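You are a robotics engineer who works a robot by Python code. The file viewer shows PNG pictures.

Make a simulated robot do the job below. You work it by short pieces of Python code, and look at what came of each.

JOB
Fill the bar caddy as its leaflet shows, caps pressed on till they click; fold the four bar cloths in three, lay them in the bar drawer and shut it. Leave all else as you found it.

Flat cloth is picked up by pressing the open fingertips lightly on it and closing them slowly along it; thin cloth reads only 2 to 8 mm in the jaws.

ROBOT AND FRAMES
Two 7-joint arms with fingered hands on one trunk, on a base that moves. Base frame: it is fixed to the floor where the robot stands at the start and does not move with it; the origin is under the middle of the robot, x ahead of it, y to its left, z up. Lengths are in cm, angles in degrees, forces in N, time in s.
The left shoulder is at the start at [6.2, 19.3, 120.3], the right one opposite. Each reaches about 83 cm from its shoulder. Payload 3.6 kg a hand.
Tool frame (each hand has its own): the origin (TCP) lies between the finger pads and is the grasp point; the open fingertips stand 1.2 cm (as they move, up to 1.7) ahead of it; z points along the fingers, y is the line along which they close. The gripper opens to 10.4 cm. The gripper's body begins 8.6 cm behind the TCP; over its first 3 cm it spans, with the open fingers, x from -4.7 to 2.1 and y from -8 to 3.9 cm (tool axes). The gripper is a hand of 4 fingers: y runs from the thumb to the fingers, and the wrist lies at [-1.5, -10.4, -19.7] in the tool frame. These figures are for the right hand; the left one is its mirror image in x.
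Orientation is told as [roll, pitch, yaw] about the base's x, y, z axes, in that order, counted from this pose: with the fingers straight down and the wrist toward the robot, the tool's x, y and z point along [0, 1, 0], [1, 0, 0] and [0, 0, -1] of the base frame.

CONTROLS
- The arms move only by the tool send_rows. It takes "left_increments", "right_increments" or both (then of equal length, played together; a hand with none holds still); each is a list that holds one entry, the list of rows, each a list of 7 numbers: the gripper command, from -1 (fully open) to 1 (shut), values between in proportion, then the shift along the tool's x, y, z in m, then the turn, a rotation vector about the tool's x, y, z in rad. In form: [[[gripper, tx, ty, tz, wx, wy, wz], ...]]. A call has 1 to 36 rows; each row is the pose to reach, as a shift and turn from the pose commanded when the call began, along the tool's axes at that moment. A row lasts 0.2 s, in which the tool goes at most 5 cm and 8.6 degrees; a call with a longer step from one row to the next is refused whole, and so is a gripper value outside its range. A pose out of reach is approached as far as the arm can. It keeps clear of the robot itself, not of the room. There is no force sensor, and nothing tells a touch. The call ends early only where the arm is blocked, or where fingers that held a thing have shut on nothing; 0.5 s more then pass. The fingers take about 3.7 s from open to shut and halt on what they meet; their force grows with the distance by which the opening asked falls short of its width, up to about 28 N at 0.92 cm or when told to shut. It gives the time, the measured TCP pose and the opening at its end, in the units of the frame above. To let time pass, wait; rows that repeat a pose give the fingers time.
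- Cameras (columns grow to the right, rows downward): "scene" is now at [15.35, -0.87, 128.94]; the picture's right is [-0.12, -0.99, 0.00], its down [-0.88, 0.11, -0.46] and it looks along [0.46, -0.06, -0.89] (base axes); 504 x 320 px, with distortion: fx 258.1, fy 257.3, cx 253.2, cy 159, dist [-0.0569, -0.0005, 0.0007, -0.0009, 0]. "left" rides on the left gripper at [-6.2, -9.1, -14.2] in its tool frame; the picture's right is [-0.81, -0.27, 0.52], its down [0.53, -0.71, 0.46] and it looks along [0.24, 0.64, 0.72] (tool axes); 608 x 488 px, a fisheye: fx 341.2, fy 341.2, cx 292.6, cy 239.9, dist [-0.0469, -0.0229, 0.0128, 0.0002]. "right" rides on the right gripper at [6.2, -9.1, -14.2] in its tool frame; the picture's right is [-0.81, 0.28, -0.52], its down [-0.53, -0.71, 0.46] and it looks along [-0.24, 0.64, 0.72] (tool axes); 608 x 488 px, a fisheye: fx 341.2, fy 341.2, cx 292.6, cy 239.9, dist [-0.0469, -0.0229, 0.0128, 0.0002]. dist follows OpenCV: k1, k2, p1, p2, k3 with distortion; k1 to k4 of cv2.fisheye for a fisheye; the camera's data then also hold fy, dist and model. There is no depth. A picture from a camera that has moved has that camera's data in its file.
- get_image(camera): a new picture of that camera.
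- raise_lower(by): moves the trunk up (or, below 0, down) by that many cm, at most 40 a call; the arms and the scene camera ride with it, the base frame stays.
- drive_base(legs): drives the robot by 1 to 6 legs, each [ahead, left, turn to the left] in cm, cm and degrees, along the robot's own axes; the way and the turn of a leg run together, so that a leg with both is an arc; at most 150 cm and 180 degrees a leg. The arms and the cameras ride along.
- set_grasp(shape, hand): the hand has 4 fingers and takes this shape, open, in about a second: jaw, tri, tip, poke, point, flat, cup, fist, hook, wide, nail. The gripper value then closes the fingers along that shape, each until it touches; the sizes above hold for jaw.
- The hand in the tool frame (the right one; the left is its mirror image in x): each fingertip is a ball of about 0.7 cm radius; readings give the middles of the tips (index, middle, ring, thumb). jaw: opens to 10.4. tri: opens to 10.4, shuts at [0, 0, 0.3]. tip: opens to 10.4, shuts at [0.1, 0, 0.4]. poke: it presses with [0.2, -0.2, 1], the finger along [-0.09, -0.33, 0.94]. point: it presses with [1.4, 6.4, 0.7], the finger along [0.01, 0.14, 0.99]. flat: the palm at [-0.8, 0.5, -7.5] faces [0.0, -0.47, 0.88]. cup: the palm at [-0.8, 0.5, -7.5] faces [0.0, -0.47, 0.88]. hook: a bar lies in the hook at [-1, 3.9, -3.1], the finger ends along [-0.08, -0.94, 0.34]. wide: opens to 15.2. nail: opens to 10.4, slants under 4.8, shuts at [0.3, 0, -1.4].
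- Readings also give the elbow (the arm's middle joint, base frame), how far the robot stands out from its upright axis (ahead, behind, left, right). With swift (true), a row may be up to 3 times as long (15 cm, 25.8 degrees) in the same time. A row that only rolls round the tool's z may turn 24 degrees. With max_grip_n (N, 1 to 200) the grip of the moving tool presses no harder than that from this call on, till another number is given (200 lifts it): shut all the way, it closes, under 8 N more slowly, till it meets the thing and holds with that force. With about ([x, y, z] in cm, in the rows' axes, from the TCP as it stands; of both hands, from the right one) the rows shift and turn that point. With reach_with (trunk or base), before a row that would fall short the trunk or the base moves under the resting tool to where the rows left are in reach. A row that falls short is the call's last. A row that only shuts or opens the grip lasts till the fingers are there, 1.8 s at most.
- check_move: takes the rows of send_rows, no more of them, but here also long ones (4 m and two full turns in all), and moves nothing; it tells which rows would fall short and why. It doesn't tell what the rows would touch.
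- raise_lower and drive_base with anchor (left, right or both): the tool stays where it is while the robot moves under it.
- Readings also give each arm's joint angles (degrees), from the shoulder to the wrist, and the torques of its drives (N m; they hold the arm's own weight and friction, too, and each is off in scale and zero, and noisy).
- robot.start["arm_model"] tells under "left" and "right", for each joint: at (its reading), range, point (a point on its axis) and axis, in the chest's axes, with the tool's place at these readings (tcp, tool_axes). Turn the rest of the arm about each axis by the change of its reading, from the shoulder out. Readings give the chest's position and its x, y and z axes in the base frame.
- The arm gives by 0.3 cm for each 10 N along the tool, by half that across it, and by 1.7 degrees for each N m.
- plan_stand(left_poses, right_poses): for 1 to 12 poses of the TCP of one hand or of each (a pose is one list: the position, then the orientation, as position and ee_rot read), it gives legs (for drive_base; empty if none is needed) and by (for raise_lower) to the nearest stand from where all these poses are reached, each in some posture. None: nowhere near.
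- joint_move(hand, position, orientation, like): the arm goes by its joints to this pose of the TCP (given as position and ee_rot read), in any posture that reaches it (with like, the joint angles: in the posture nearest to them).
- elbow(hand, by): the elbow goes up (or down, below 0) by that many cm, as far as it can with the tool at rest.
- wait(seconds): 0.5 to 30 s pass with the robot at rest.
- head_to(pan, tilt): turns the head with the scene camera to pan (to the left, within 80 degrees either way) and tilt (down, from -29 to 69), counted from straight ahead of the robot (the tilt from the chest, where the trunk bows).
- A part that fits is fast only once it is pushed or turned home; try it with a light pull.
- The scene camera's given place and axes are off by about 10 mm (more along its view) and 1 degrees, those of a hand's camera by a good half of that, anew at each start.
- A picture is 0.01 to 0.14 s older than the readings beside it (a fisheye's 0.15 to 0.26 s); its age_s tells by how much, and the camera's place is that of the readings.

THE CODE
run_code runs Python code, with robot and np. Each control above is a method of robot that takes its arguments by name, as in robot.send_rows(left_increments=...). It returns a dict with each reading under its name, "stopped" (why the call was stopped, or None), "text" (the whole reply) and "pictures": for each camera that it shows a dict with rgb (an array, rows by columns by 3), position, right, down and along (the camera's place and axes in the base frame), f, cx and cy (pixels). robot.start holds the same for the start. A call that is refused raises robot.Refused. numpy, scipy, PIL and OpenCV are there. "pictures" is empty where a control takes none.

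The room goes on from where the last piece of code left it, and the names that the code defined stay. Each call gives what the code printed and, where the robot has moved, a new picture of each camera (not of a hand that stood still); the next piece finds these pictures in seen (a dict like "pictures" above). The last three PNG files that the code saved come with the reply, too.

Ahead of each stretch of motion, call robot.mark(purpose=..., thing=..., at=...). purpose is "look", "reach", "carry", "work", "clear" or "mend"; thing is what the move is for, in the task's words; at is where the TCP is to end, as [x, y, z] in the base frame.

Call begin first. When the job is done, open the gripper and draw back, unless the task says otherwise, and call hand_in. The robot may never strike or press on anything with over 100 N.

Request:
begin()

```text
The code runs in /workdir/runs/start0.
t: 0.0
left_position: [48.23, 26.07, 91.31]
left_ee_rot: [-0.1, 0.1, 0.1]
left_finger_gap: 10.37
left_shape: jaw
left_fingertips: [[-0.63, 5.84, 0.34], [1.08, 5.91, 0.33], [2.81, 6.04, -0.04], [0.01, -5.97, 0.21]]
left_joint angles: [37.9, 27.4, 0.0, 122.8, 25.0, -95.5, 14.7]
left_joint torques: [11.46, 8.01, 5.27, 6.13, -0.05, 0.49, 0.04]
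left_elbow: [15.2, 33.6, 93.9]
right_position: [40.53, -11.08, 94.22]
right_ee_rot: [-0.1, 0.0, -0.1]
right_finger_gap: 10.37
right_shape: jaw
right_fingertips: [[0.54, 5.81, 0.27], [-1.1, 5.94, 0.41], [-2.82, 5.85, -0.02], [-0.01, -5.87, 0.2]]
right_joint angles: [31.8, -16.1, -9.7, 141.1, -20.2, -111.1, -7.0]
right_joint torques: [7.33, -3.71, -1.84, 4.23, 0.14, 0.66, -0.02]
right_elbow: [12.6, -10.1, 91.0]
trunk travel left (down, up): [-43.4, 10.2]
robot x, y, heading: [0.15, -0.03, 0.1]
stands out: [56.0, 26.0, 40.0, 26.0]
chest position: [4.43, -0.0, 121.13]
chest axes: [[0.9058, 0.0, -0.4238], [0.0, 1.0, 0.0], [0.4238, 0.0, 0.9058]]
head pan, tilt: [-7.0, 62.4]
at 0 s; pictures: scene, right, left
```

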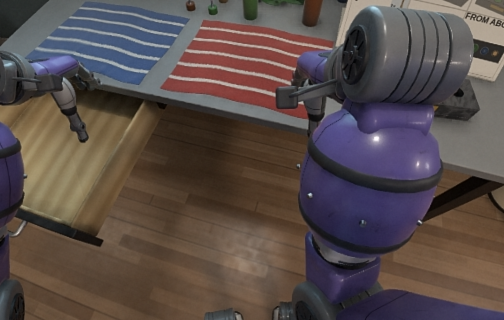

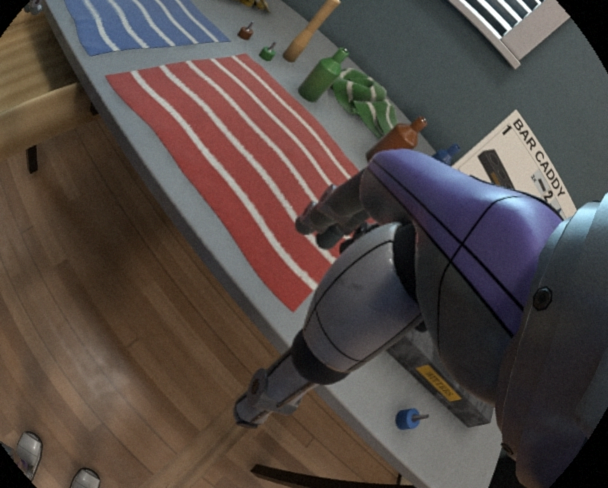

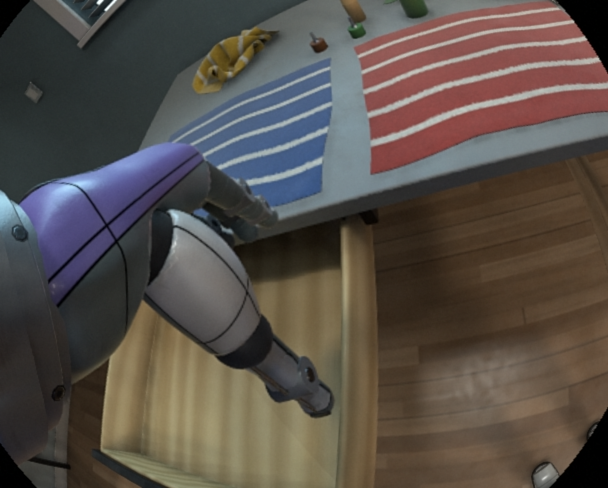

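```python
import pprint
s=robot.start
print(s.keys())
for k,v in s.items():
    if k not in('pictures','text'): print(k, v)
for c,p in s['pictures'].items():
    print(c,{k:(v if k!='rgb' else v.shape) for k,v in p.items()})
print([m for m in dir(robot) if not m.startswith('_')])
import os; print(os.getcwd(), os.listdir('.'))
```

```text
dict_keys(['stopped', 'text', 't', 'left_position', 'left_ee_rot', 'left_finger_gap', 'left_shape', 'left_fingertips', 'left_joint angles', 'left_joint torques', 'left_elbow', 'right_position', 'right_ee_rot', 'right_finger_gap', 'right_shape', 'right_fingertips', 'right_joint angles', 'right_joint torques', 'right_elbow', 'trunk travel left (down, up)', 'robot x, y, heading', 'stands out', 'chest position', 'chest axes', 'head pan, tilt', 'pictures', 'arm_model'])
stopped None
t 0.0
left_position [48.23, 26.07, 91.31]
left_ee_rot [-0.1, 0.1, 0.1]
left_finger_gap 10.37
left_shape jaw
left_fingertips [[-0.63, 5.84, 0.34], [1.08, 5.91, 0.33], [2.81, 6.04, -0.04], [0.01, -5.97, 0.21]]
left_joint angles [37.9, 27.4, 0.0, 122.8, 25.0, -95.5, 14.7]
left_joint torques [11.46, 8.01, 5.27, 6.13, -0.05, 0.49, 0.04]
left_elbow [15.2, 33.6, 93.9]
right_position [40.53, -11.08, 94.22]
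right_ee_rot [-0.1, 0.0, -0.1]
right_finger_gap 10.37
right_shape jaw
right_fingertips [[0.54, 5.81, 0.27], [-1.1, 5.94, 0.41], [-2.82, 5.85, -0.02], [-0.01, -5.87, 0.2]]
right_joint angles [31.8, -16.1, -9.7, 141.1, -20.2, -111.1, -7.0]
right_joint torques [7.33, -3.71, -1.84, 4.23, 0.14, 0.66, -0.02]
right_elbow [12.6, -10.1, 91.0]
trunk travel left (down, up) [-43.4, 10.2]
robot x, y, heading [0.15, -0.03, 0.1]
stands out [56.0, 26.0, 40.0, 26.0]
chest position [4.43, -0.0, 121.13]
chest axes [[0.9058, 0.0, -0.4238], [0.0, 1.0, 0.0], [0.4238, 0.0, 0.9058]]
head pan, tilt [-7.0, 62.4]
arm_model {'left': {'at': [37.94, 27.44, 0.0, 122.75, 25.01, -95.47, 14.68], 'range': [[-66.0, 170.0], [-23.0, 147.0], [-147.0, 147.0], [2.0, 144.0], [-164.0, 164.0], [-115.0, 115.0], [-172.0, 172.0]], 'point': [[2.0, 12.46, 0.0], [2.0, 19.26, 0.0], [7.11, 23.57, -6.55], [21.32, 33.64, -20.05], [27.3, 32.47, -12.54], [34.51, 27.59, 5.0], [39.36, 27.59, 2.42]], 'axis': [[0.0, -1.0, 0.0], [0.7887, 0.0, 0.6148], [-0.5456, -0.4609, 0.6999], [0.2833, -0.8875, -0.3635], [-0.3682, 0.2494, -0.8957], [-0.1176, -0.9681, -0.2212], [-0.883, 0.0, 0.4694]], 'slides': [False, False, False, False, False, False, False], 'tcp': [52.31, 26.08, -8.45], 'tool_axes': [[-0.0014, 1.0, -0.0027], [0.9063, 0.0024, 0.4227], [0.4227, -0.0019, -0.9063]]}, 'right': {'at': [31.85, -16.08, -9.73, 141.1, -20.21, -111.09, -7.01], 'range': [[-66.0, 170.0], [-23.0, 147.0], [-147.0, 147.0], [2.0, 144.0], [-164.0, 164.0], [-115.0, 115.0], [-172.0, 172.0]], 'point': [[2.0, -12.46, 0.0], [2.0, -19.26, 0.0], [6.75, -16.67, -7.64], [20.19, -10.14, -23.83], [24.03, -10.32, -14.96], [26.29, -12.54, 4.36], [31.15, -12.55, 1.78]], 'axis': [[0.0, -1.0, 0.0], [-0.8495, 0.0, -0.5276], [0.507, 0.277, -0.8162], [0.2876, -0.947, -0.1428], [0.1157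, -0.1136, 0.9868], [-0.0586, -0.9925, -0.1074], [0.8835, -0.0015, -0.4685]], 'slides': [False, False, False, False, False, False, False], 'tcp': [44.11, -11.07, -9.08], 'tool_axes': [[0.0015, 1.0, -0.0003], [0.9058, -0.0012, 0.4237], [0.4237, -0.0009, -0.9058]]}}
scene {'position': array([ 15.35,  -0.87, 128.94]), 'right': array([-0.122 , -0.9925,  0.    ]), 'down': array([-0.8794,  0.1081, -0.4636]), 'along': array([ 0.4601, -0.0566, -0.8861]), 'f': 258.1, 'cx': 253.2, 'cy': 159.0, 'fy': 257.3, 'dist': array([-0.0569, -0.0005,  0.0007, -0.0009,  0.    ]), 'model': 'radial', 'age_s': 0.052, 'rgb': (320, 504, 3)}
right {'position': array([ 31.46,  -4.86, 108.34]), 'right': array([ 0.273 , -0.8111,  0.5171]), 'down': array([-0.7139, -0.5311, -0.4563]), 'along': array([ 0.6449, -0.2446, -0.7241]), 'f': 341.2, 'cx': 292.6, 'cy': 239.9, 'fy': 341.2, 'dist': array([-0.0469, -0.0229,  0.0128,  0.0002]), 'model': 'fisheye', 'age_s': 0.223, 'rgb': (488, 608, 3)}
left {'position': array([ 39.22,  19.86, 105.55]), 'right': array([-0.2736, -0.8111, -0.5169]), 'down': array([-0.7144,  0.5312, -0.4554]), 'along': array([ 0.644 ,  0.2447, -0.7248]), 'f': 341.2, 'cx': 292.6, 'cy': 239.9, 'fy': 341.2, 'dist': array([-0.0469, -0.0229,  0.0128,  0.0002]), 'model': 'fisheye', 'age_s': 0.172, 'rgb': (488, 608, 3)}
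['Refused', 'start']
/workdir/runs/start0 ['now.json', '.link', '.new', '.mark', '.shown', 'printed.txt', 'pics']
at 0 s; pictures: none, as the robot has not moved
```

```python
import numpy as np, cv2, copy
from PIL import Image
from scipy.spatial.transform import Rotation as Rot
np.set_printoptions(precision=2,suppress=True,linewidth=150)
P={}
def save(p,name,scale=2,crop=None):
    a=p['rgb'] if isinstance(p,dict) else p
    if crop: a=a[crop[1]:crop[3],crop[0]:crop[2]]
    a=cv2.resize(a,None,fx=scale,fy=scale,interpolation=cv2.INTER_CUBIC)
    Image.fromarray(a).save(name+'.png')
def ray(p,u,v):
    K=np.array([[p['f'],0,p['cx']],[0,p['fy'],p['cy']],[0,0,1.]])
    pt=np.array([[[u,v]]],float)
    if p['model']=='fisheye': n=cv2.fisheye.undistortPoints(pt,K,np.array(p['dist'],float))[0,0]
    else: n=cv2.undistortPoints(pt,K,np.array(p['dist'],float))[0,0]
    d=n[0]*np.array(p['right'])+n[1]*np.array(p['down'])+np.array(p['along'])
    return np.array(p['position'],float),d/np.linalg.norm(d)
def onz(p,u,v,z):
    o,d=ray(p,u,v); return o+d*(z-o[2])/d[2]
def proj(p,X):
    X=np.atleast_2d(np.array(X,float))-np.array(p['position'])
    c=np.stack([X@p['right'],X@p['down'],X@p['along']],1)
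    K=np.array([[p['f'],0,p['cx']],[0,p['fy'],p['cy']],[0,0,1.]])
    if p['model']=='fisheye':
        r=np.hypot(c[:,0],c[:,1])+1e-9; th=np.arctan2(r,c[:,2]); k=p['dist']
        td=th*(1+k[0]*th**2+k[1]*th**4+k[2]*th**6+k[3]*th**8)
        return np.stack([p['cx']+p['f']*td*c[:,0]/r,p['cy']+p['fy']*td*c[:,1]/r],1)
    return cv2.projectPoints(c,np.zeros(3),np.zeros(3),K,np.array(p['dist'],float))[0][:,0]
def tri(*obs):
    A=np.zeros((3,3));b=np.zeros(3);rs=[]
    for p,u,v in obs:
        o,d=ray(p,u,v);M=np.eye(3)-np.outer(d,d);A+=M;b+=M@o;rs.append((o,M))
    X=np.linalg.solve(A,b)
    return X,[round(float(np.linalg.norm(M@(X-o))),2) for o,M in rs]
for c in s['pictures']: P['0'+c]=s['pictures'][c]
robot.mark(purpose='look',thing='table with caddy, leaflet and cloths',at=[40.53,-11.08,94.22])
r=robot.head_to(pan=10,tilt=35)
print(r['text'])
P['1']=r['pictures']['scene'] if 'scene' in r['pictures'] else robot.get_image(camera='scene')['pictures']['scene']
save(P['1'],'a',3)
```

```text
t: 1.3
left_position: [48.23, 26.07, 91.31]
left_ee_rot: [-0.1, 0.1, 0.1]
left_finger_gap: 10.37
left_shape: jaw
left_fingertips: [[-0.63, 5.84, 0.34], [1.08, 5.91, 0.33], [2.81, 6.04, -0.04], [0.01, -5.97, 0.21]]
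left_joint angles: [37.9, 27.4, 0.0, 122.7, 25.0, -95.5, 14.7]
left_joint torques: [11.12, 8.04, 5.59, 5.82, -0.04, 0.5, 0.07]
left_elbow: [15.2, 33.6, 93.9]
right_position: [40.53, -11.08, 94.22]
right_ee_rot: [-0.1, 0.0, -0.1]
right_finger_gap: 10.37
right_shape: jaw
right_fingertips: [[0.54, 5.81, 0.27], [-1.1, 5.94, 0.41], [-2.82, 5.85, -0.02], [-0.01, -5.87, 0.2]]
right_joint angles: [31.8, -16.1, -9.7, 141.1, -20.2, -111.1, -7.0]
right_joint torques: [7.47, -3.67, -1.81, 4.29, 0.1, 0.62, 0.01]
right_elbow: [12.6, -10.1, 91.0]
trunk travel left (down, up): [-43.4, 10.2]
robot x, y, heading: [0.15, -0.03, 0.1]
stands out: [56.0, 26.0, 40.0, 26.0]
chest position: [4.42, -0.0, 121.13]
chest axes: [[0.9058, 0.0, -0.4238], [0.0, 1.0, 0.0], [0.4238, 0.0, 0.9058]]
head pan, tilt: [10.0, 35.0]
at 1 s; pictures: scene, a.png
```

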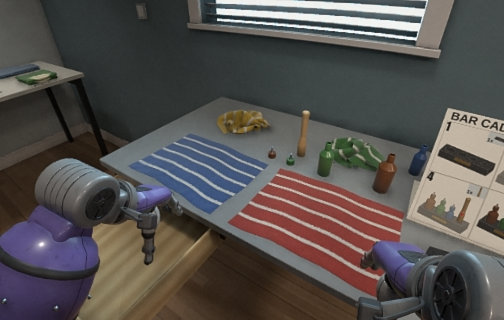

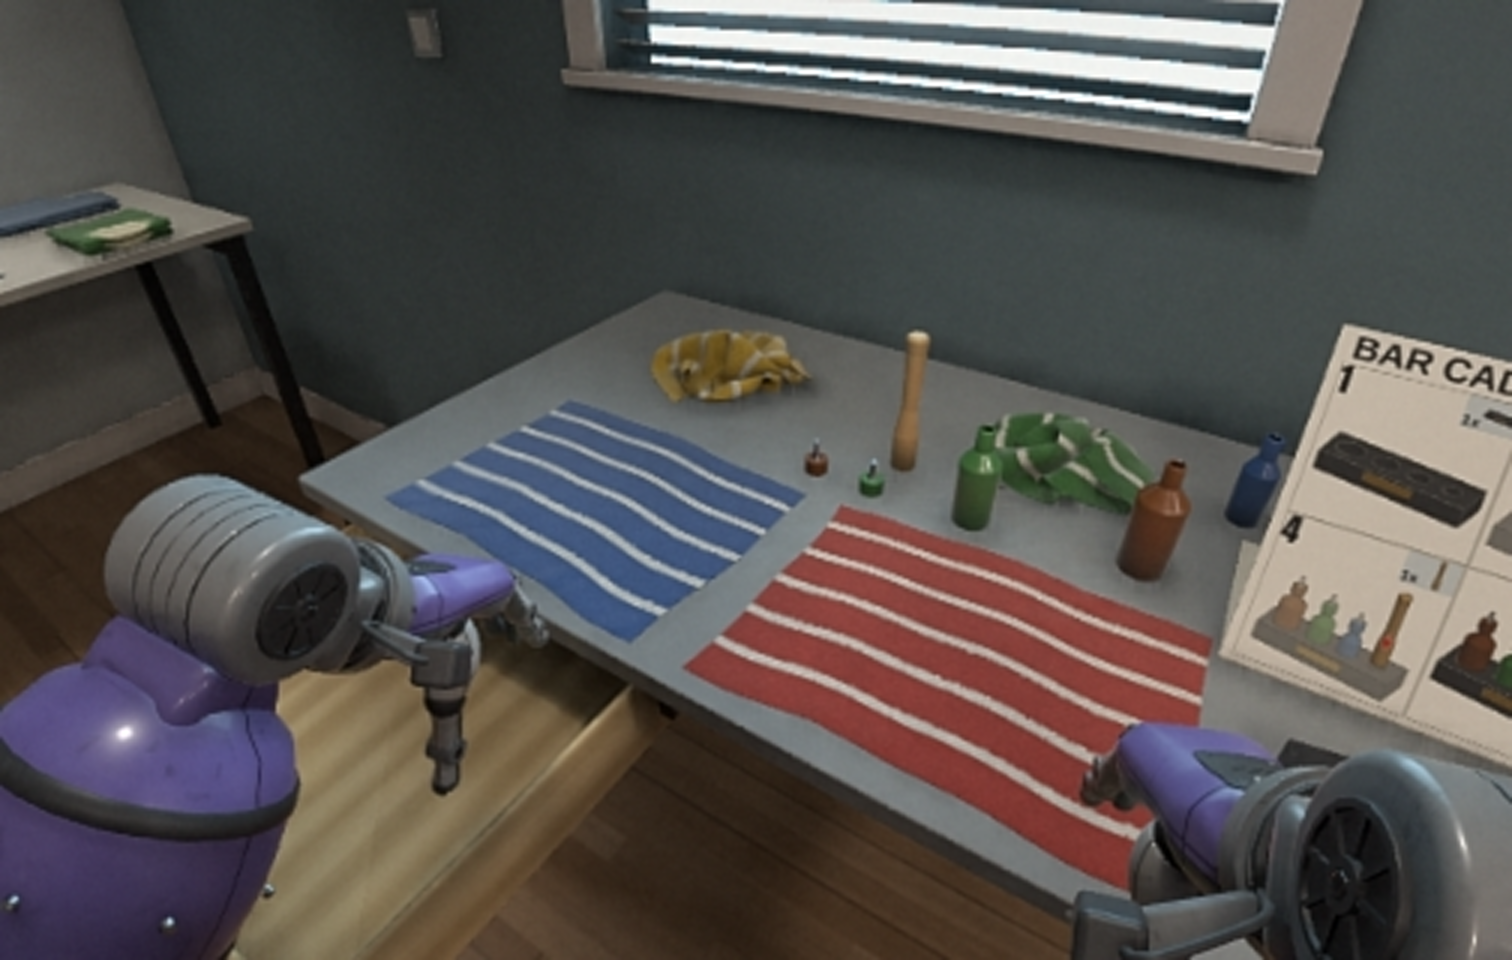

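```python
r=robot.head_to(pan=-32,tilt=35)
P['2']=r['pictures']['scene']
save(P['2'],'a',3)
print(P['2']['position'],P['1']['position'])
```

```text
Traceback (most recent call last):
  File "code3", line 2, in <module>
    P['2']=r['pictures']['scene']
           ~~~~~~~~~~~~~^^^^^^^^^
KeyError: 'scene'
at 3 s; pictures: scene
```

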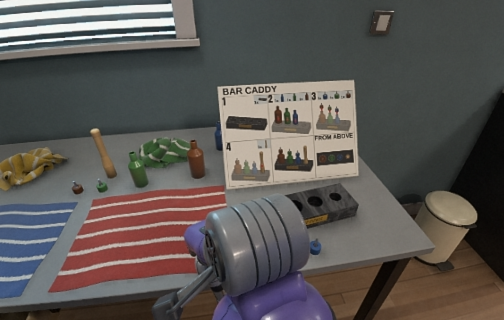

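```python
def snap(c='scene'):
    r=robot.get_image(camera=c)
    return r['pictures'][c]
P['2']=snap()
st=[snap()['rgb'].astype(float) for i in range(6)]
av=np.mean(st,0).astype(np.uint8)
save(av,'a',8,(205,70,375,200))
save(av,'b',3)
print(P['2']['position'],P['1']['position'])
```

```text
[ 16.83  -5.32 133.12] [ 18.2    1.75 133.12]
at 3 s; pictures: a.png, b.png
```

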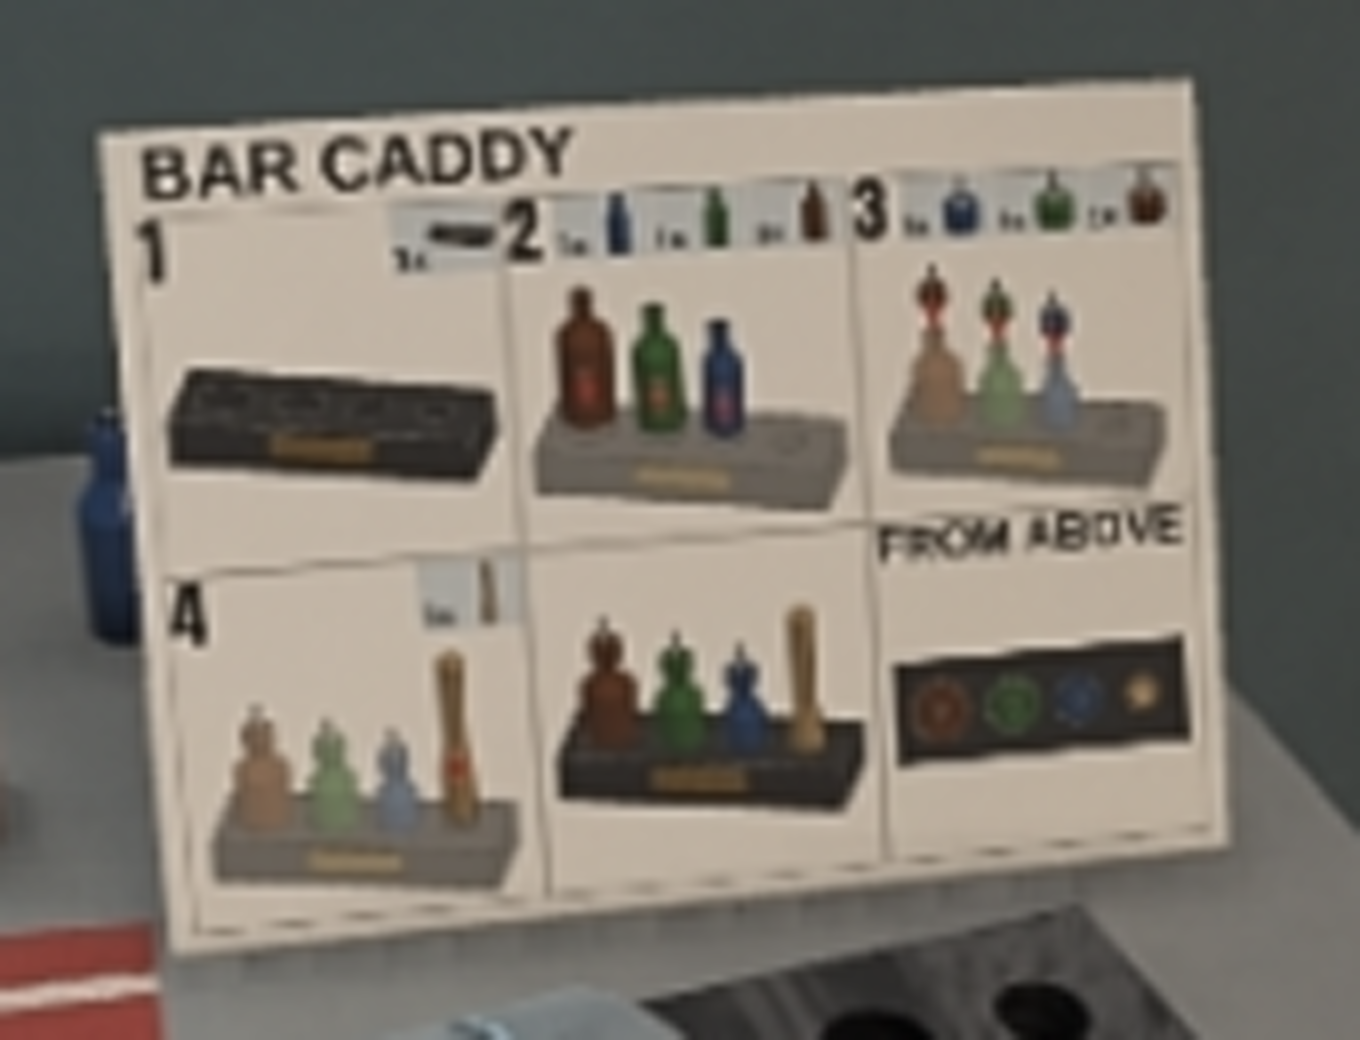

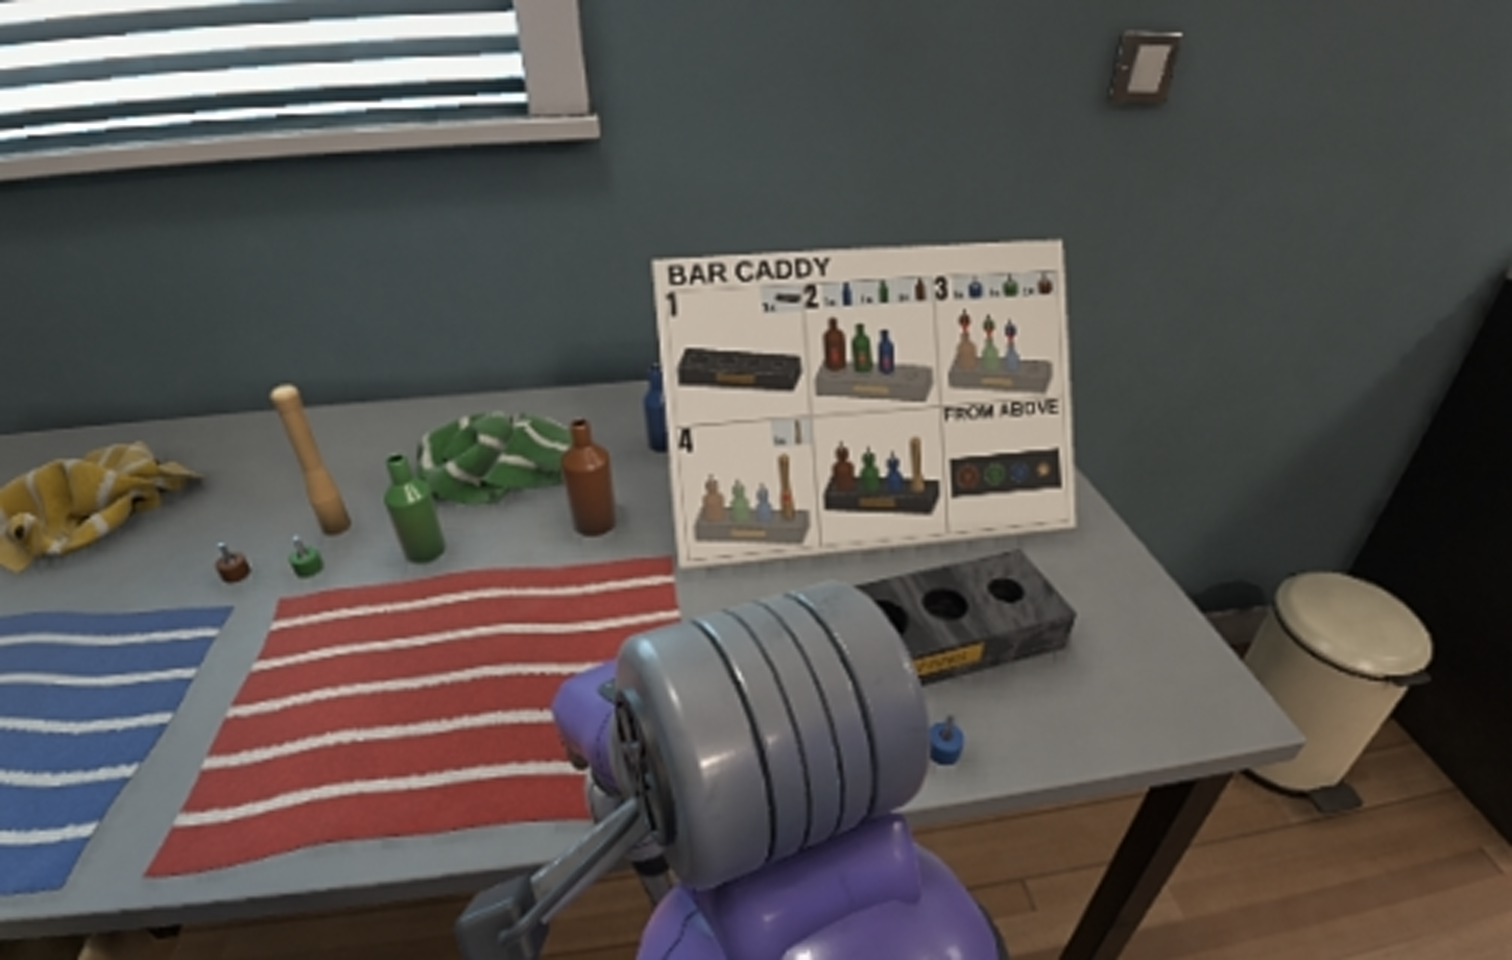

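```python
P['2']['rgb']=av
def avg(c,n=4):
    p=snap(c); st=[p['rgb'].astype(float)]+[snap(c)['rgb'].astype(float) for i in range(n-1)]
    p=dict(p); p['rgb']=np.mean(st,0).round().astype(np.uint8); return p
P['0right']=avg('right');P['0left']=avg('left')
save(P['0right'],'a',2.5);save(P['0left'],'b',2.5);save(P['0scene'],'c',3)
```

```text
at 3 s; pictures: a.png, b.png, c.png
```

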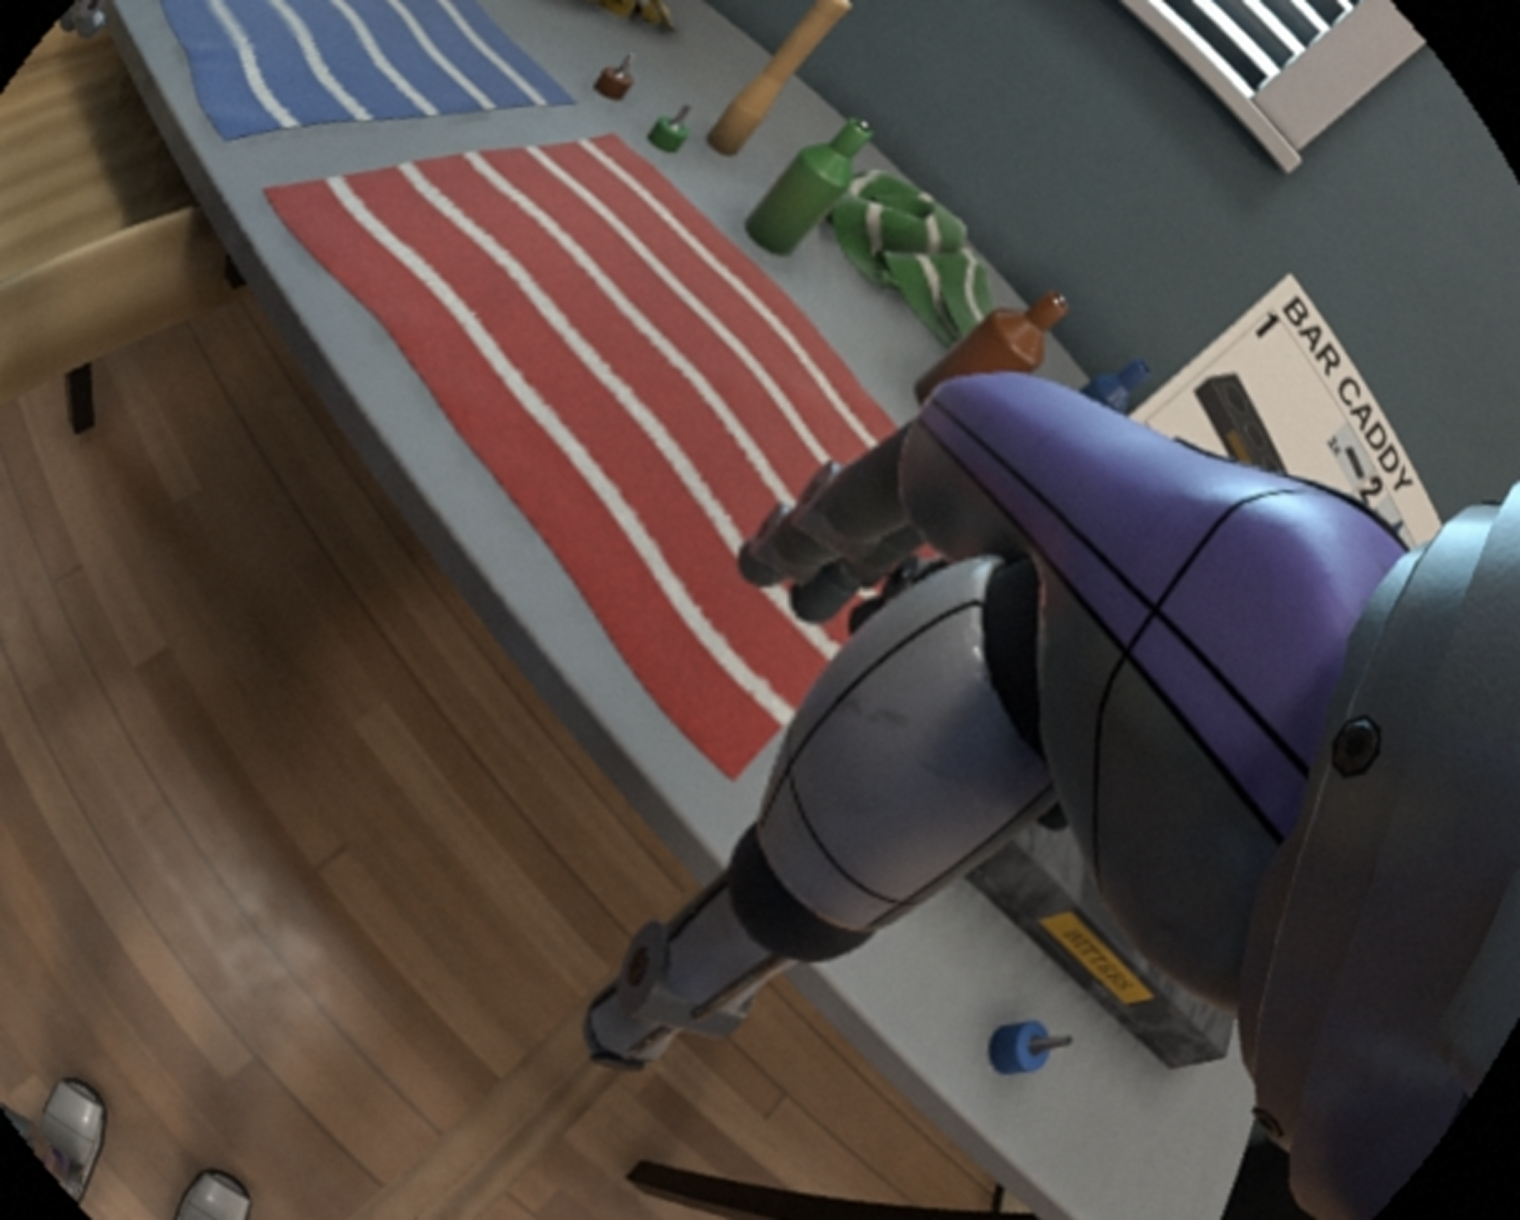

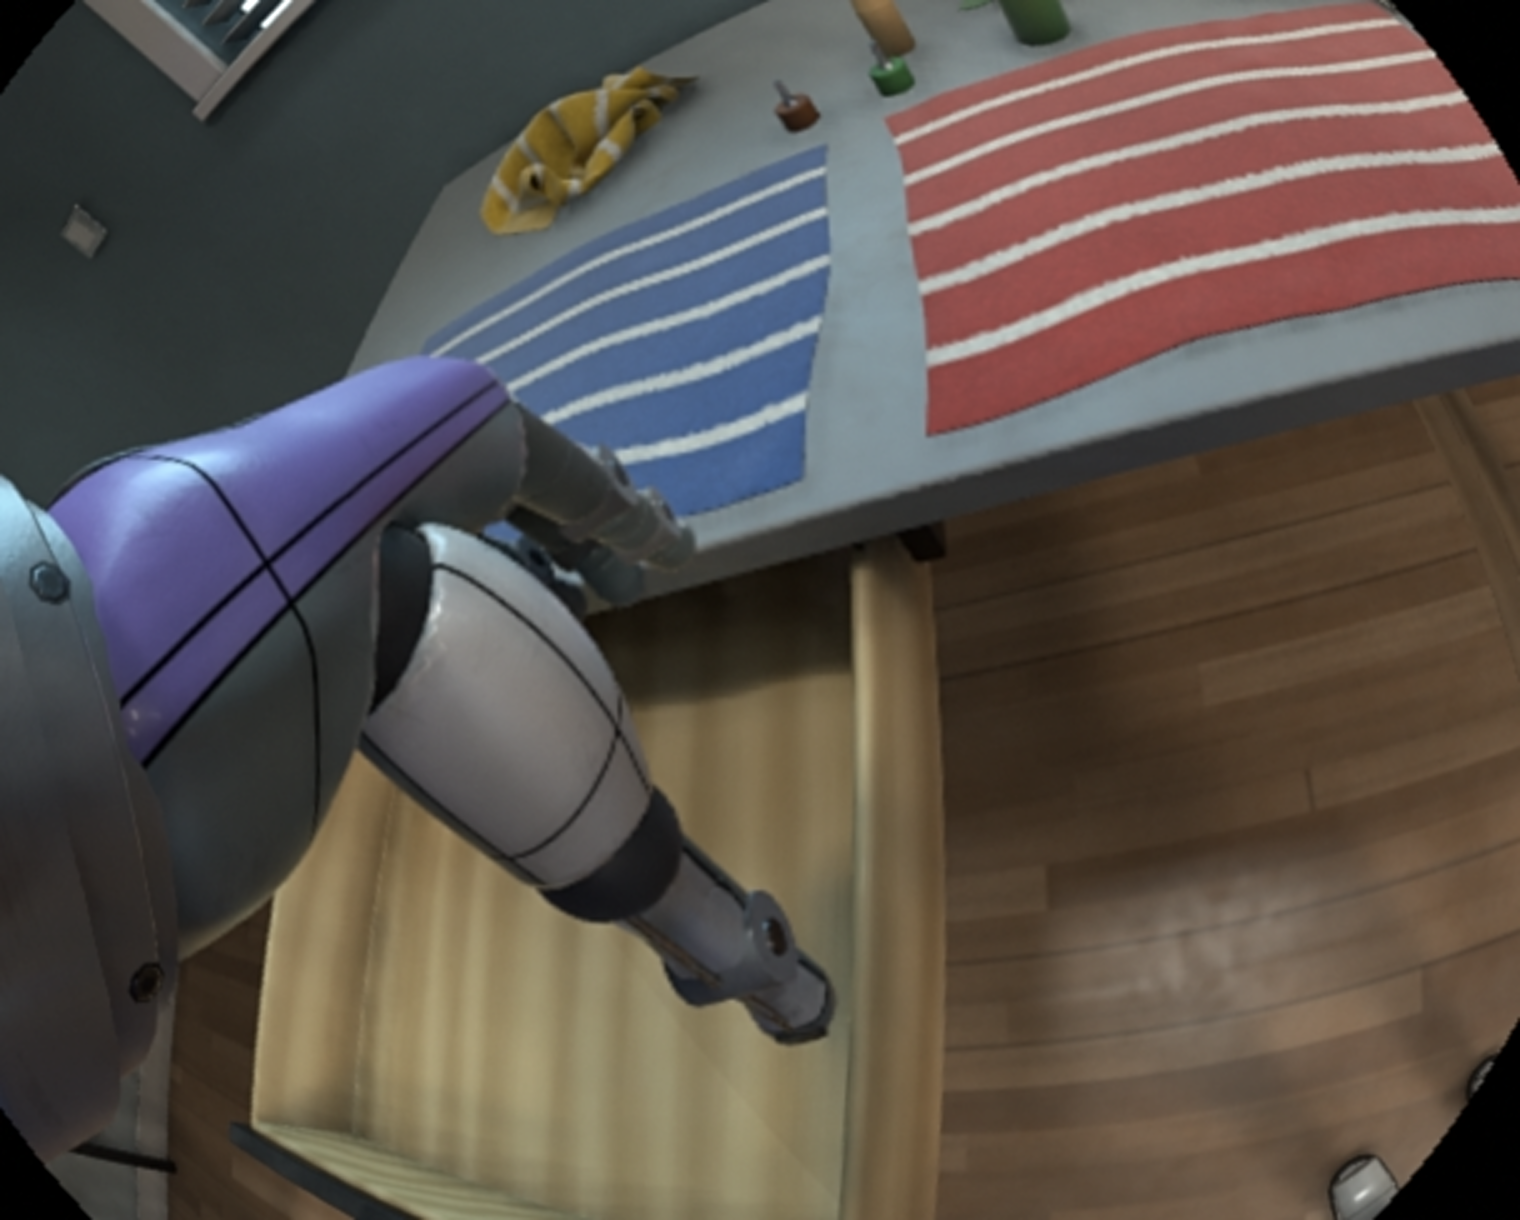

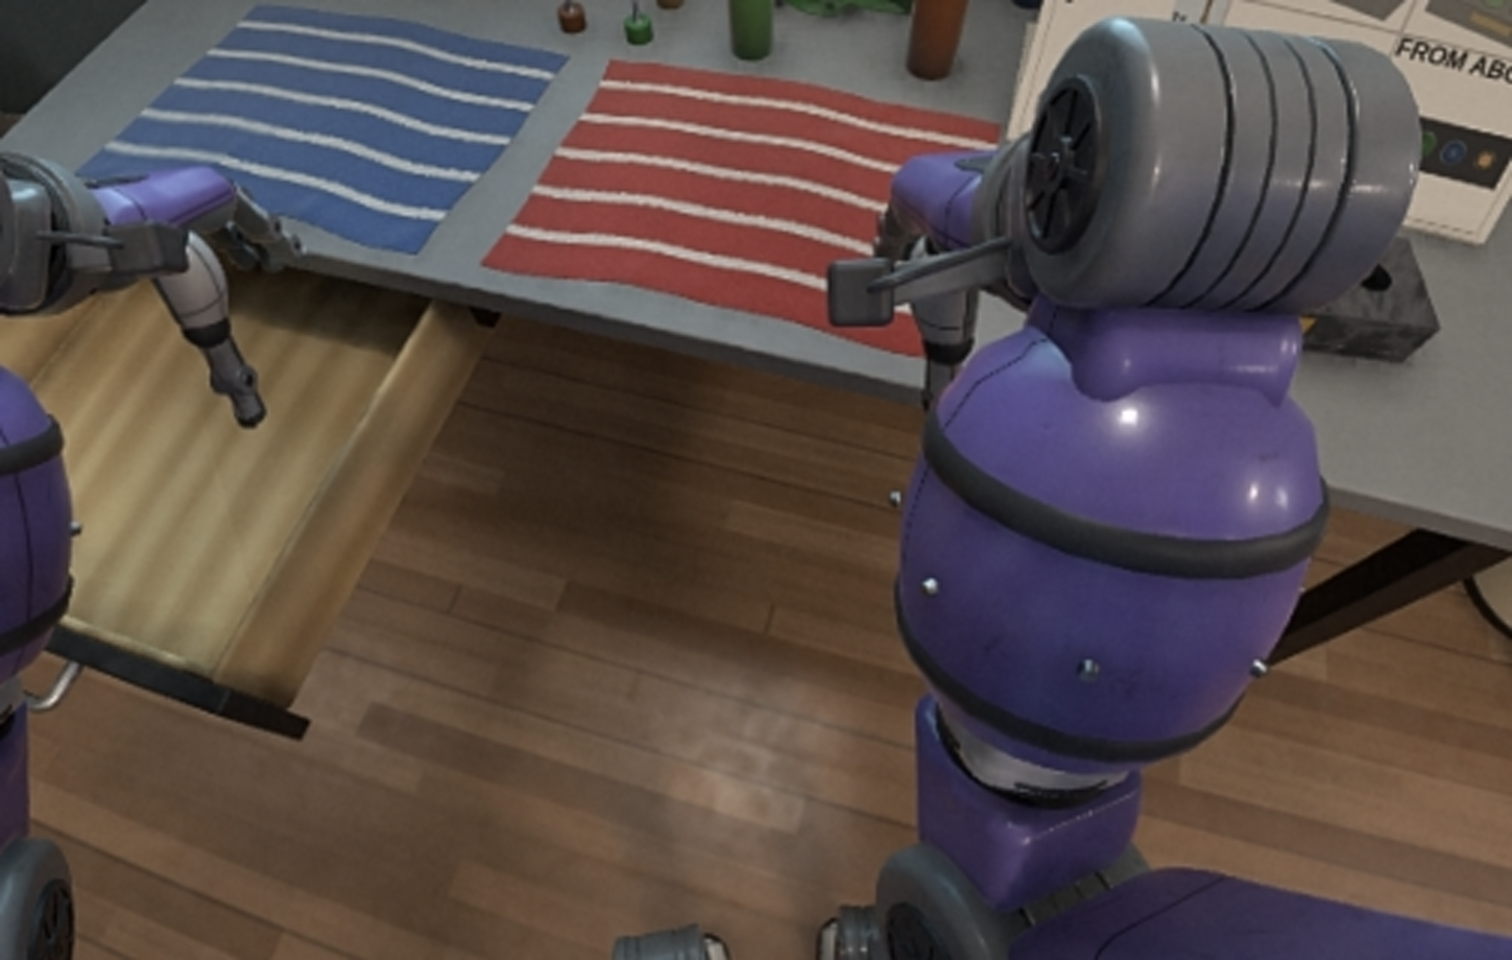

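```python
def O(k,U,V,sc=None,off=(0,0)):
    p=P[k] if isinstance(k,str) else k
    if sc is None: sc=2.5 if p['model']=='fisheye' else 3
    return (p,(U+.5)/sc-.5+off[0],(V+.5)/sc-.5+off[1])
F={
'redNL':[('0right',265,189),('0left',927,436),('0scene',483,264),('1',685,666),('2',146,877)],
'redFL':[('0right',615,134),('0left',886,118),('0scene',611,60),('1',840,506),('2',279,598)],
'blueNR':[('0right',223,139),('0left',804,479),('0scene',416,254),('1',629,641),('2',62,888)],
'blueFR':[('0right',577,102),('0left',828,145),('0scene',570,56),('1',806,495),('2',235,606)],
'brcap tip':[('0right',629,56),('0left',780,83),('1',816,440),('2',222,545)],
'grcap tip':[('0right',687,107),('0left',873,45),('1',873,460),('2',297,537)],
'grbot top':[('0right',861,128),('1',987,429),('2',396,459)],
'brbot top':[('0right',1059,301),('1',1177,465),('2',581,425)],
'blbot top':[('0right',1143,366),('1',1275,437),('2',657,367)],
'mud top':[('0right',843,0),('1',918,336),('2',285,390)],
'blcap tip':[('0right',1070,1041),('2',951,717)],
'leaf TL':[('0right',1291,274),('1',1344,325),('2',653,260)],
'caddy NR bot':[('0right',1172,1068),('0scene',1402,362),('2',1066,645)],
'caddy NR top':[('0right',1226,1057),('0scene',1440,325),('2',1076,617)],
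'tableFL':[('0left',445,186),('1',667,290)],
'drawer side':[('0left',855,565),('0scene',433,300),('1',628,686)],
}
for k,v in F.items():
    print(k,*tri(*[O(*o) for o in v]))
    if len(v)>4: print('   hands',*tri(*[O(*o) for o in v[:2]]))
```

```text
redNL [62.71 17.32 80.48] [0.59, 0.86, 0.99, 0.9, 0.73]
   hands [63.03 18.12 80.27] [0.24, 0.24]
redFL [89.55  6.09 79.96] [1.03, 0.63, 1.12, 0.97, 0.43]
   hands [88.72  6.91 80.3 ] [0.27, 0.27]
blueNR [64.05 22.62 81.08] [0.48, 0.71, 0.84, 0.65, 0.55]
   hands [64.43 23.38 80.69] [0.26, 0.26]
blueFR [90.64 10.23 80.07] [1.1, 0.71, 1.14, 1.01, 0.43]
   hands [89.74 11.09 80.4 ] [0.18, 0.18]
brcap tip [96.04 10.07 83.71] [0.95, 0.4, 1.25, 0.2]
grcap tip [93.78  3.21 83.36] [1.03, 0.49, 1.29, 0.18]
grbot top [88.46 -8.19 91.81] [1.12, 1.16, 0.1]
brbot top [ 85.25 -25.97  91.84] [1.26, 1.27, 0.18]
blbot top [ 98.78 -40.96  88.7 ] [1.34, 1.33, 0.14]
mud top [98.42 -0.73 97.11] [0.83, 0.94, 0.19]
blcap tip [ 43.51 -40.69  79.94] [0.23, 0.23]
leaf TL [ 88.6  -37.27 106.31] [1.09, 1.26, 0.19]
caddy NR bot [ 46.21 -59.82  76.12] [0.55, 1.38, 0.88]
caddy NR top [ 45.77 -58.67  81.47] [0.61, 1.67, 1.18]
tableFL [153.79  44.86  78.9 ] [1.08, 1.08]
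drawer side [66.77 24.05 72.09] [0.42, 0.79, 0.57]
at 3 s; pictures: none, as the robot has not moved
```

```python
robot.mark(purpose='look',thing='bar drawer',at=[48.23,26.07,91.31])
r=robot.head_to(pan=42,tilt=55)
P['3']=avg('scene')
save(P['3'],'a',3)
```

```text
at 5 s; pictures: scene, a.png
```

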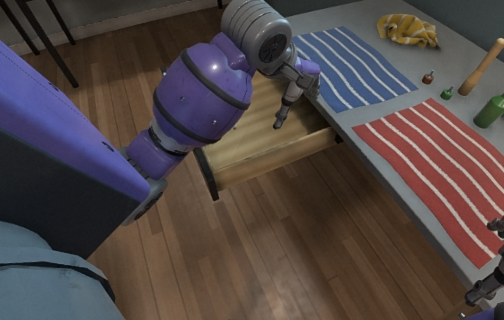

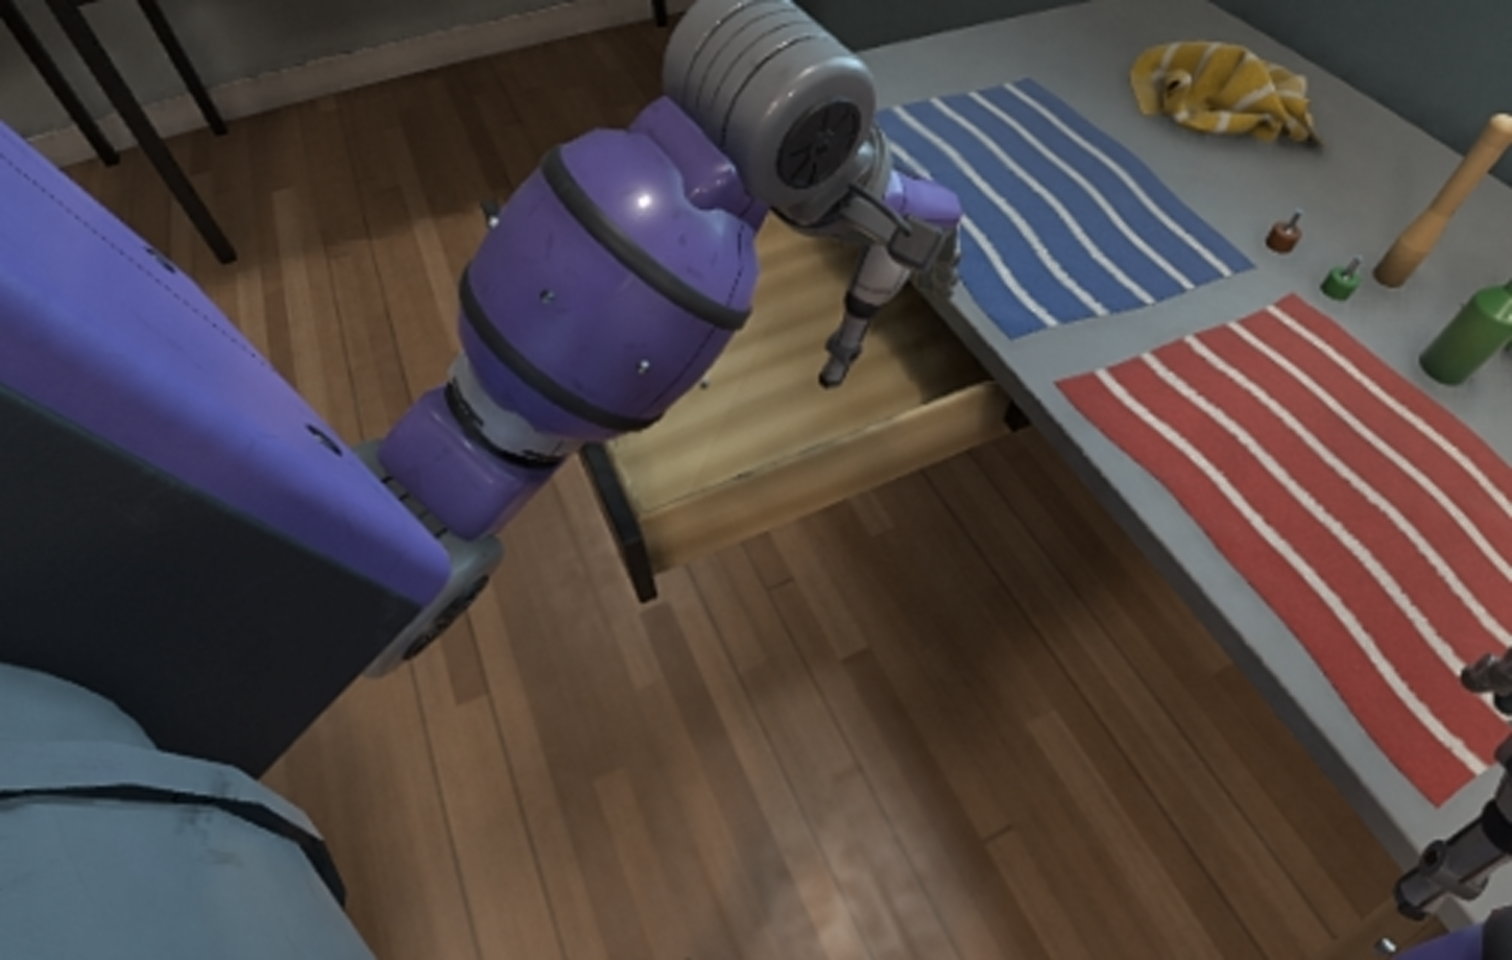

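```python
from scipy.optimize import least_squares
R0=np.array([[0,1,0],[1,0,0],[0,0,-1.]]).T
def Rof(rpy): return Rot.from_euler('xyz',rpy,degrees=True).as_matrix()@R0
def rpyof(R): return Rot.from_matrix(R@R0.T).as_euler('xyz',degrees=True)
CAM={'0scene':'scene','1':'scene','2':'scene','3':'scene','0left':'left','0right':'right'}
DEL={c:np.zeros(6) for c in('scene','left','right')}
def corr(p,cam,d=None):
    d=DEL[cam] if d is None else d
    M=np.stack([p['right'],p['down'],p['along']],1)
    U,_,Vt=np.linalg.svd(M);M=U@Vt
    q=dict(p);q['position']=np.array(p['position'])+M@d[:3]
    M2=M@Rot.from_rotvec(np.radians(d[3:])).as_matrix()
    q['right'],q['down'],q['along']=M2.T
    return q
def C(k): return corr(P[k],CAM[k])
for k,o in {'redNL':(1056,382),'redFL':(1292,293),'blueNR':(1012,339),'blueFR':(1256,267),'brcap tip':(1298,211),'grcap tip':(1359,258),'drawer side':(992,382)}.items(): F[k].append(('3',*o))
F['redNR']=[('0right',734,779),('3',1439,807)]
F['blueFL']=[('1',571,401),('3',1029,78),('0scene',254,5)]
F['redFR']=[('1',1213,637),('2',675,557)]
F['drfront top R']=[('0scene',222,709),('3',622,544)]
F['drfront bot R']=[('0scene',300,740),('3',640,603)]
F['rs1']=[('0right',334,179),('0left',927,357),('0scene',511,228),('1',720,639),('2',177,820),('3',1100,372)]
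F['rs3']=[('0right',470,154),('0left',910,230),('0scene',558,153),('1',779,576),('2',228,714),('3',1189,338)]
F['rs5']=[('0right',584,141),('0left',896,140),('0scene',602,84),('1',830,525),('2',272,625),('3',1273,307)]
F['bs1']=[('0right',292,125),('0left',806,401),('0scene',444,215),('1',666,612),('2',93,830),('3',1052,323)]
F['bs3']=[('0right',433,113),('0left',829,261),('0scene',508,141),('1',738,557),('2',168,719),('3',1150,300)]
F['bs5']=[('0right',541,102),('0left',826,171),('0scene',553,76),('1',787,511),('2',220,631),('3',1228,274)]
F['Lthumb']=[('3',832,374),('1',444,779),('0scene',250,411),('0left',795,1003)]
F['Rthumb']=[('3',1414,897),('0right',621,1028)]
KNOWN={'Lthumb':(np.array([42.26,26.08,91.1]),.2),'Rthumb':(np.array([34.66,-11.09,94.02]),.2)}
FLAT=['redNL','redFL','blueNR','blueFR','redNR','blueFL','redFR','rs1','rs3','rs5','bs1','bs3','bs5']
OBS={k:[(o[0],)+O(*o)[1:] for o in v] for k,v in F.items()}
def BA(verbose=True):
    global ZT
    names=list(OBS)
    X0=np.array([tri(*[(C(k),u,v) for k,u,v in OBS[n]])[0] if len(OBS[n])>1 else KNOWN[n][0] for n in names])
    cams=['scene','left','right']
    x0=np.r_[np.concatenate([DEL[c] for c in cams]),79.,X0.ravel()]
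    byp={}
    for i,n in enumerate(names):
        for k,u,v in OBS[n]: byp.setdefault(k,[]).append((i,u,v))
    def res(x,det=False):
        D={c:x[6*i:6*i+6] for i,c in enumerate(cams)};X=x[19:].reshape(-1,3);r=[]
        for k,l in byp.items():
            l=np.array(l);e=proj(corr(P[k],CAM[k],D[CAM[k]]),X[l[:,0].astype(int)])-l[:,1:]
            if det:
                for a,b in zip(l,e):
                    if np.linalg.norm(b)>1.5: print('  big',k,names[int(a[0])],b)
            r.append(e.ravel()/.6)
        r.append(D['scene']/np.array([.6,.6,1,.7,.7,.7]))
        for c in cams[1:]: r.append(D[c]/np.array([.35,.35,.55,.4,.4,.4]))
        for i,n in enumerate(names):
            if n in KNOWN: r.append((X[i]-KNOWN[n][0])/KNOWN[n][1])
            if n in FLAT: r.append([(X[i,2]-x[18])/.1])
        return np.concatenate(r)
    so=least_squares(res,x0,loss='soft_l1',f_scale=2)
    res(so.x,True)
    for i,c in enumerate(cams): DEL[c]=so.x[6*i:6*i+6]; print(c,DEL[c])
    ZT=so.x[18];print('Zflat',ZT,'rms',np.sqrt(np.mean(so.fun**2)))
    PT={n:so.x[19+3*i:22+3*i] for i,n in enumerate(names)}
    if verbose:
        for n in names: print(n,PT[n])
    return PT
PT=BA()
```

```text
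big 0left drawer side [-0.31 -1.7 ]
  big 0scene drawer side [0.04 1.7 ]
  big 3 drawer side [-1.58  0.15]
scene [-0.81  0.33  2.08 -0.15 -0.61 -0.27]
left [ 0.34  0.35 -0.14 -0.3   0.22  0.05]
right [ 0.25 -0.07  0.13 -0.17  0.17 -0.63]
Zflat 79.80487415719612 rms 0.6801379834312102
redNL [62.88 17.89 79.75]
redFL [88.5   6.78 79.83]
blueNR [64.62 23.32 79.84]
blueFR [89.73 10.88 79.81]
brcap tip [94.92 10.53 83.55]
grcap tip [92.49  3.8  83.38]
grbot top [88.81 -7.24 91.15]
brbot top [ 83.46 -24.02  92.38]
blbot top [ 94.97 -37.44  90.05]
mud top [98.24  0.16 96.51]
blcap tip [ 42.41 -36.49  84.03]
leaf TL [ 85.5  -34.09 106.48]
caddy NR bot [ 44.59 -52.83  80.38]
caddy NR top [ 44.46 -52.41  84.71]
tableFL [147.38  44.4   79.66]
drawer side [63.57 23.75 74.68]
redNR [ 48.86 -17.83  79.8 ]
blueFL [105.4   45.76  79.81]
redFR [ 74.48 -28.89  79.8 ]
drfront top R [30.18 36.92 72.66]
drfront bot R [29.19 35.25 65.07]
rs1 [66.7  15.73 79.76]
rs3 [75.76 11.81 79.79]
rs5 [85.06  7.7  79.81]
bs1 [68.87 21.48 79.81]
bs3 [77.63 16.36 79.83]
bs5 [86.63 12.46 79.82]
Lthumb [42.23 26.15 91.14]
Rthumb [ 34.46 -11.05  93.86]
at 5 s; pictures: none, as the robot has not moved
```

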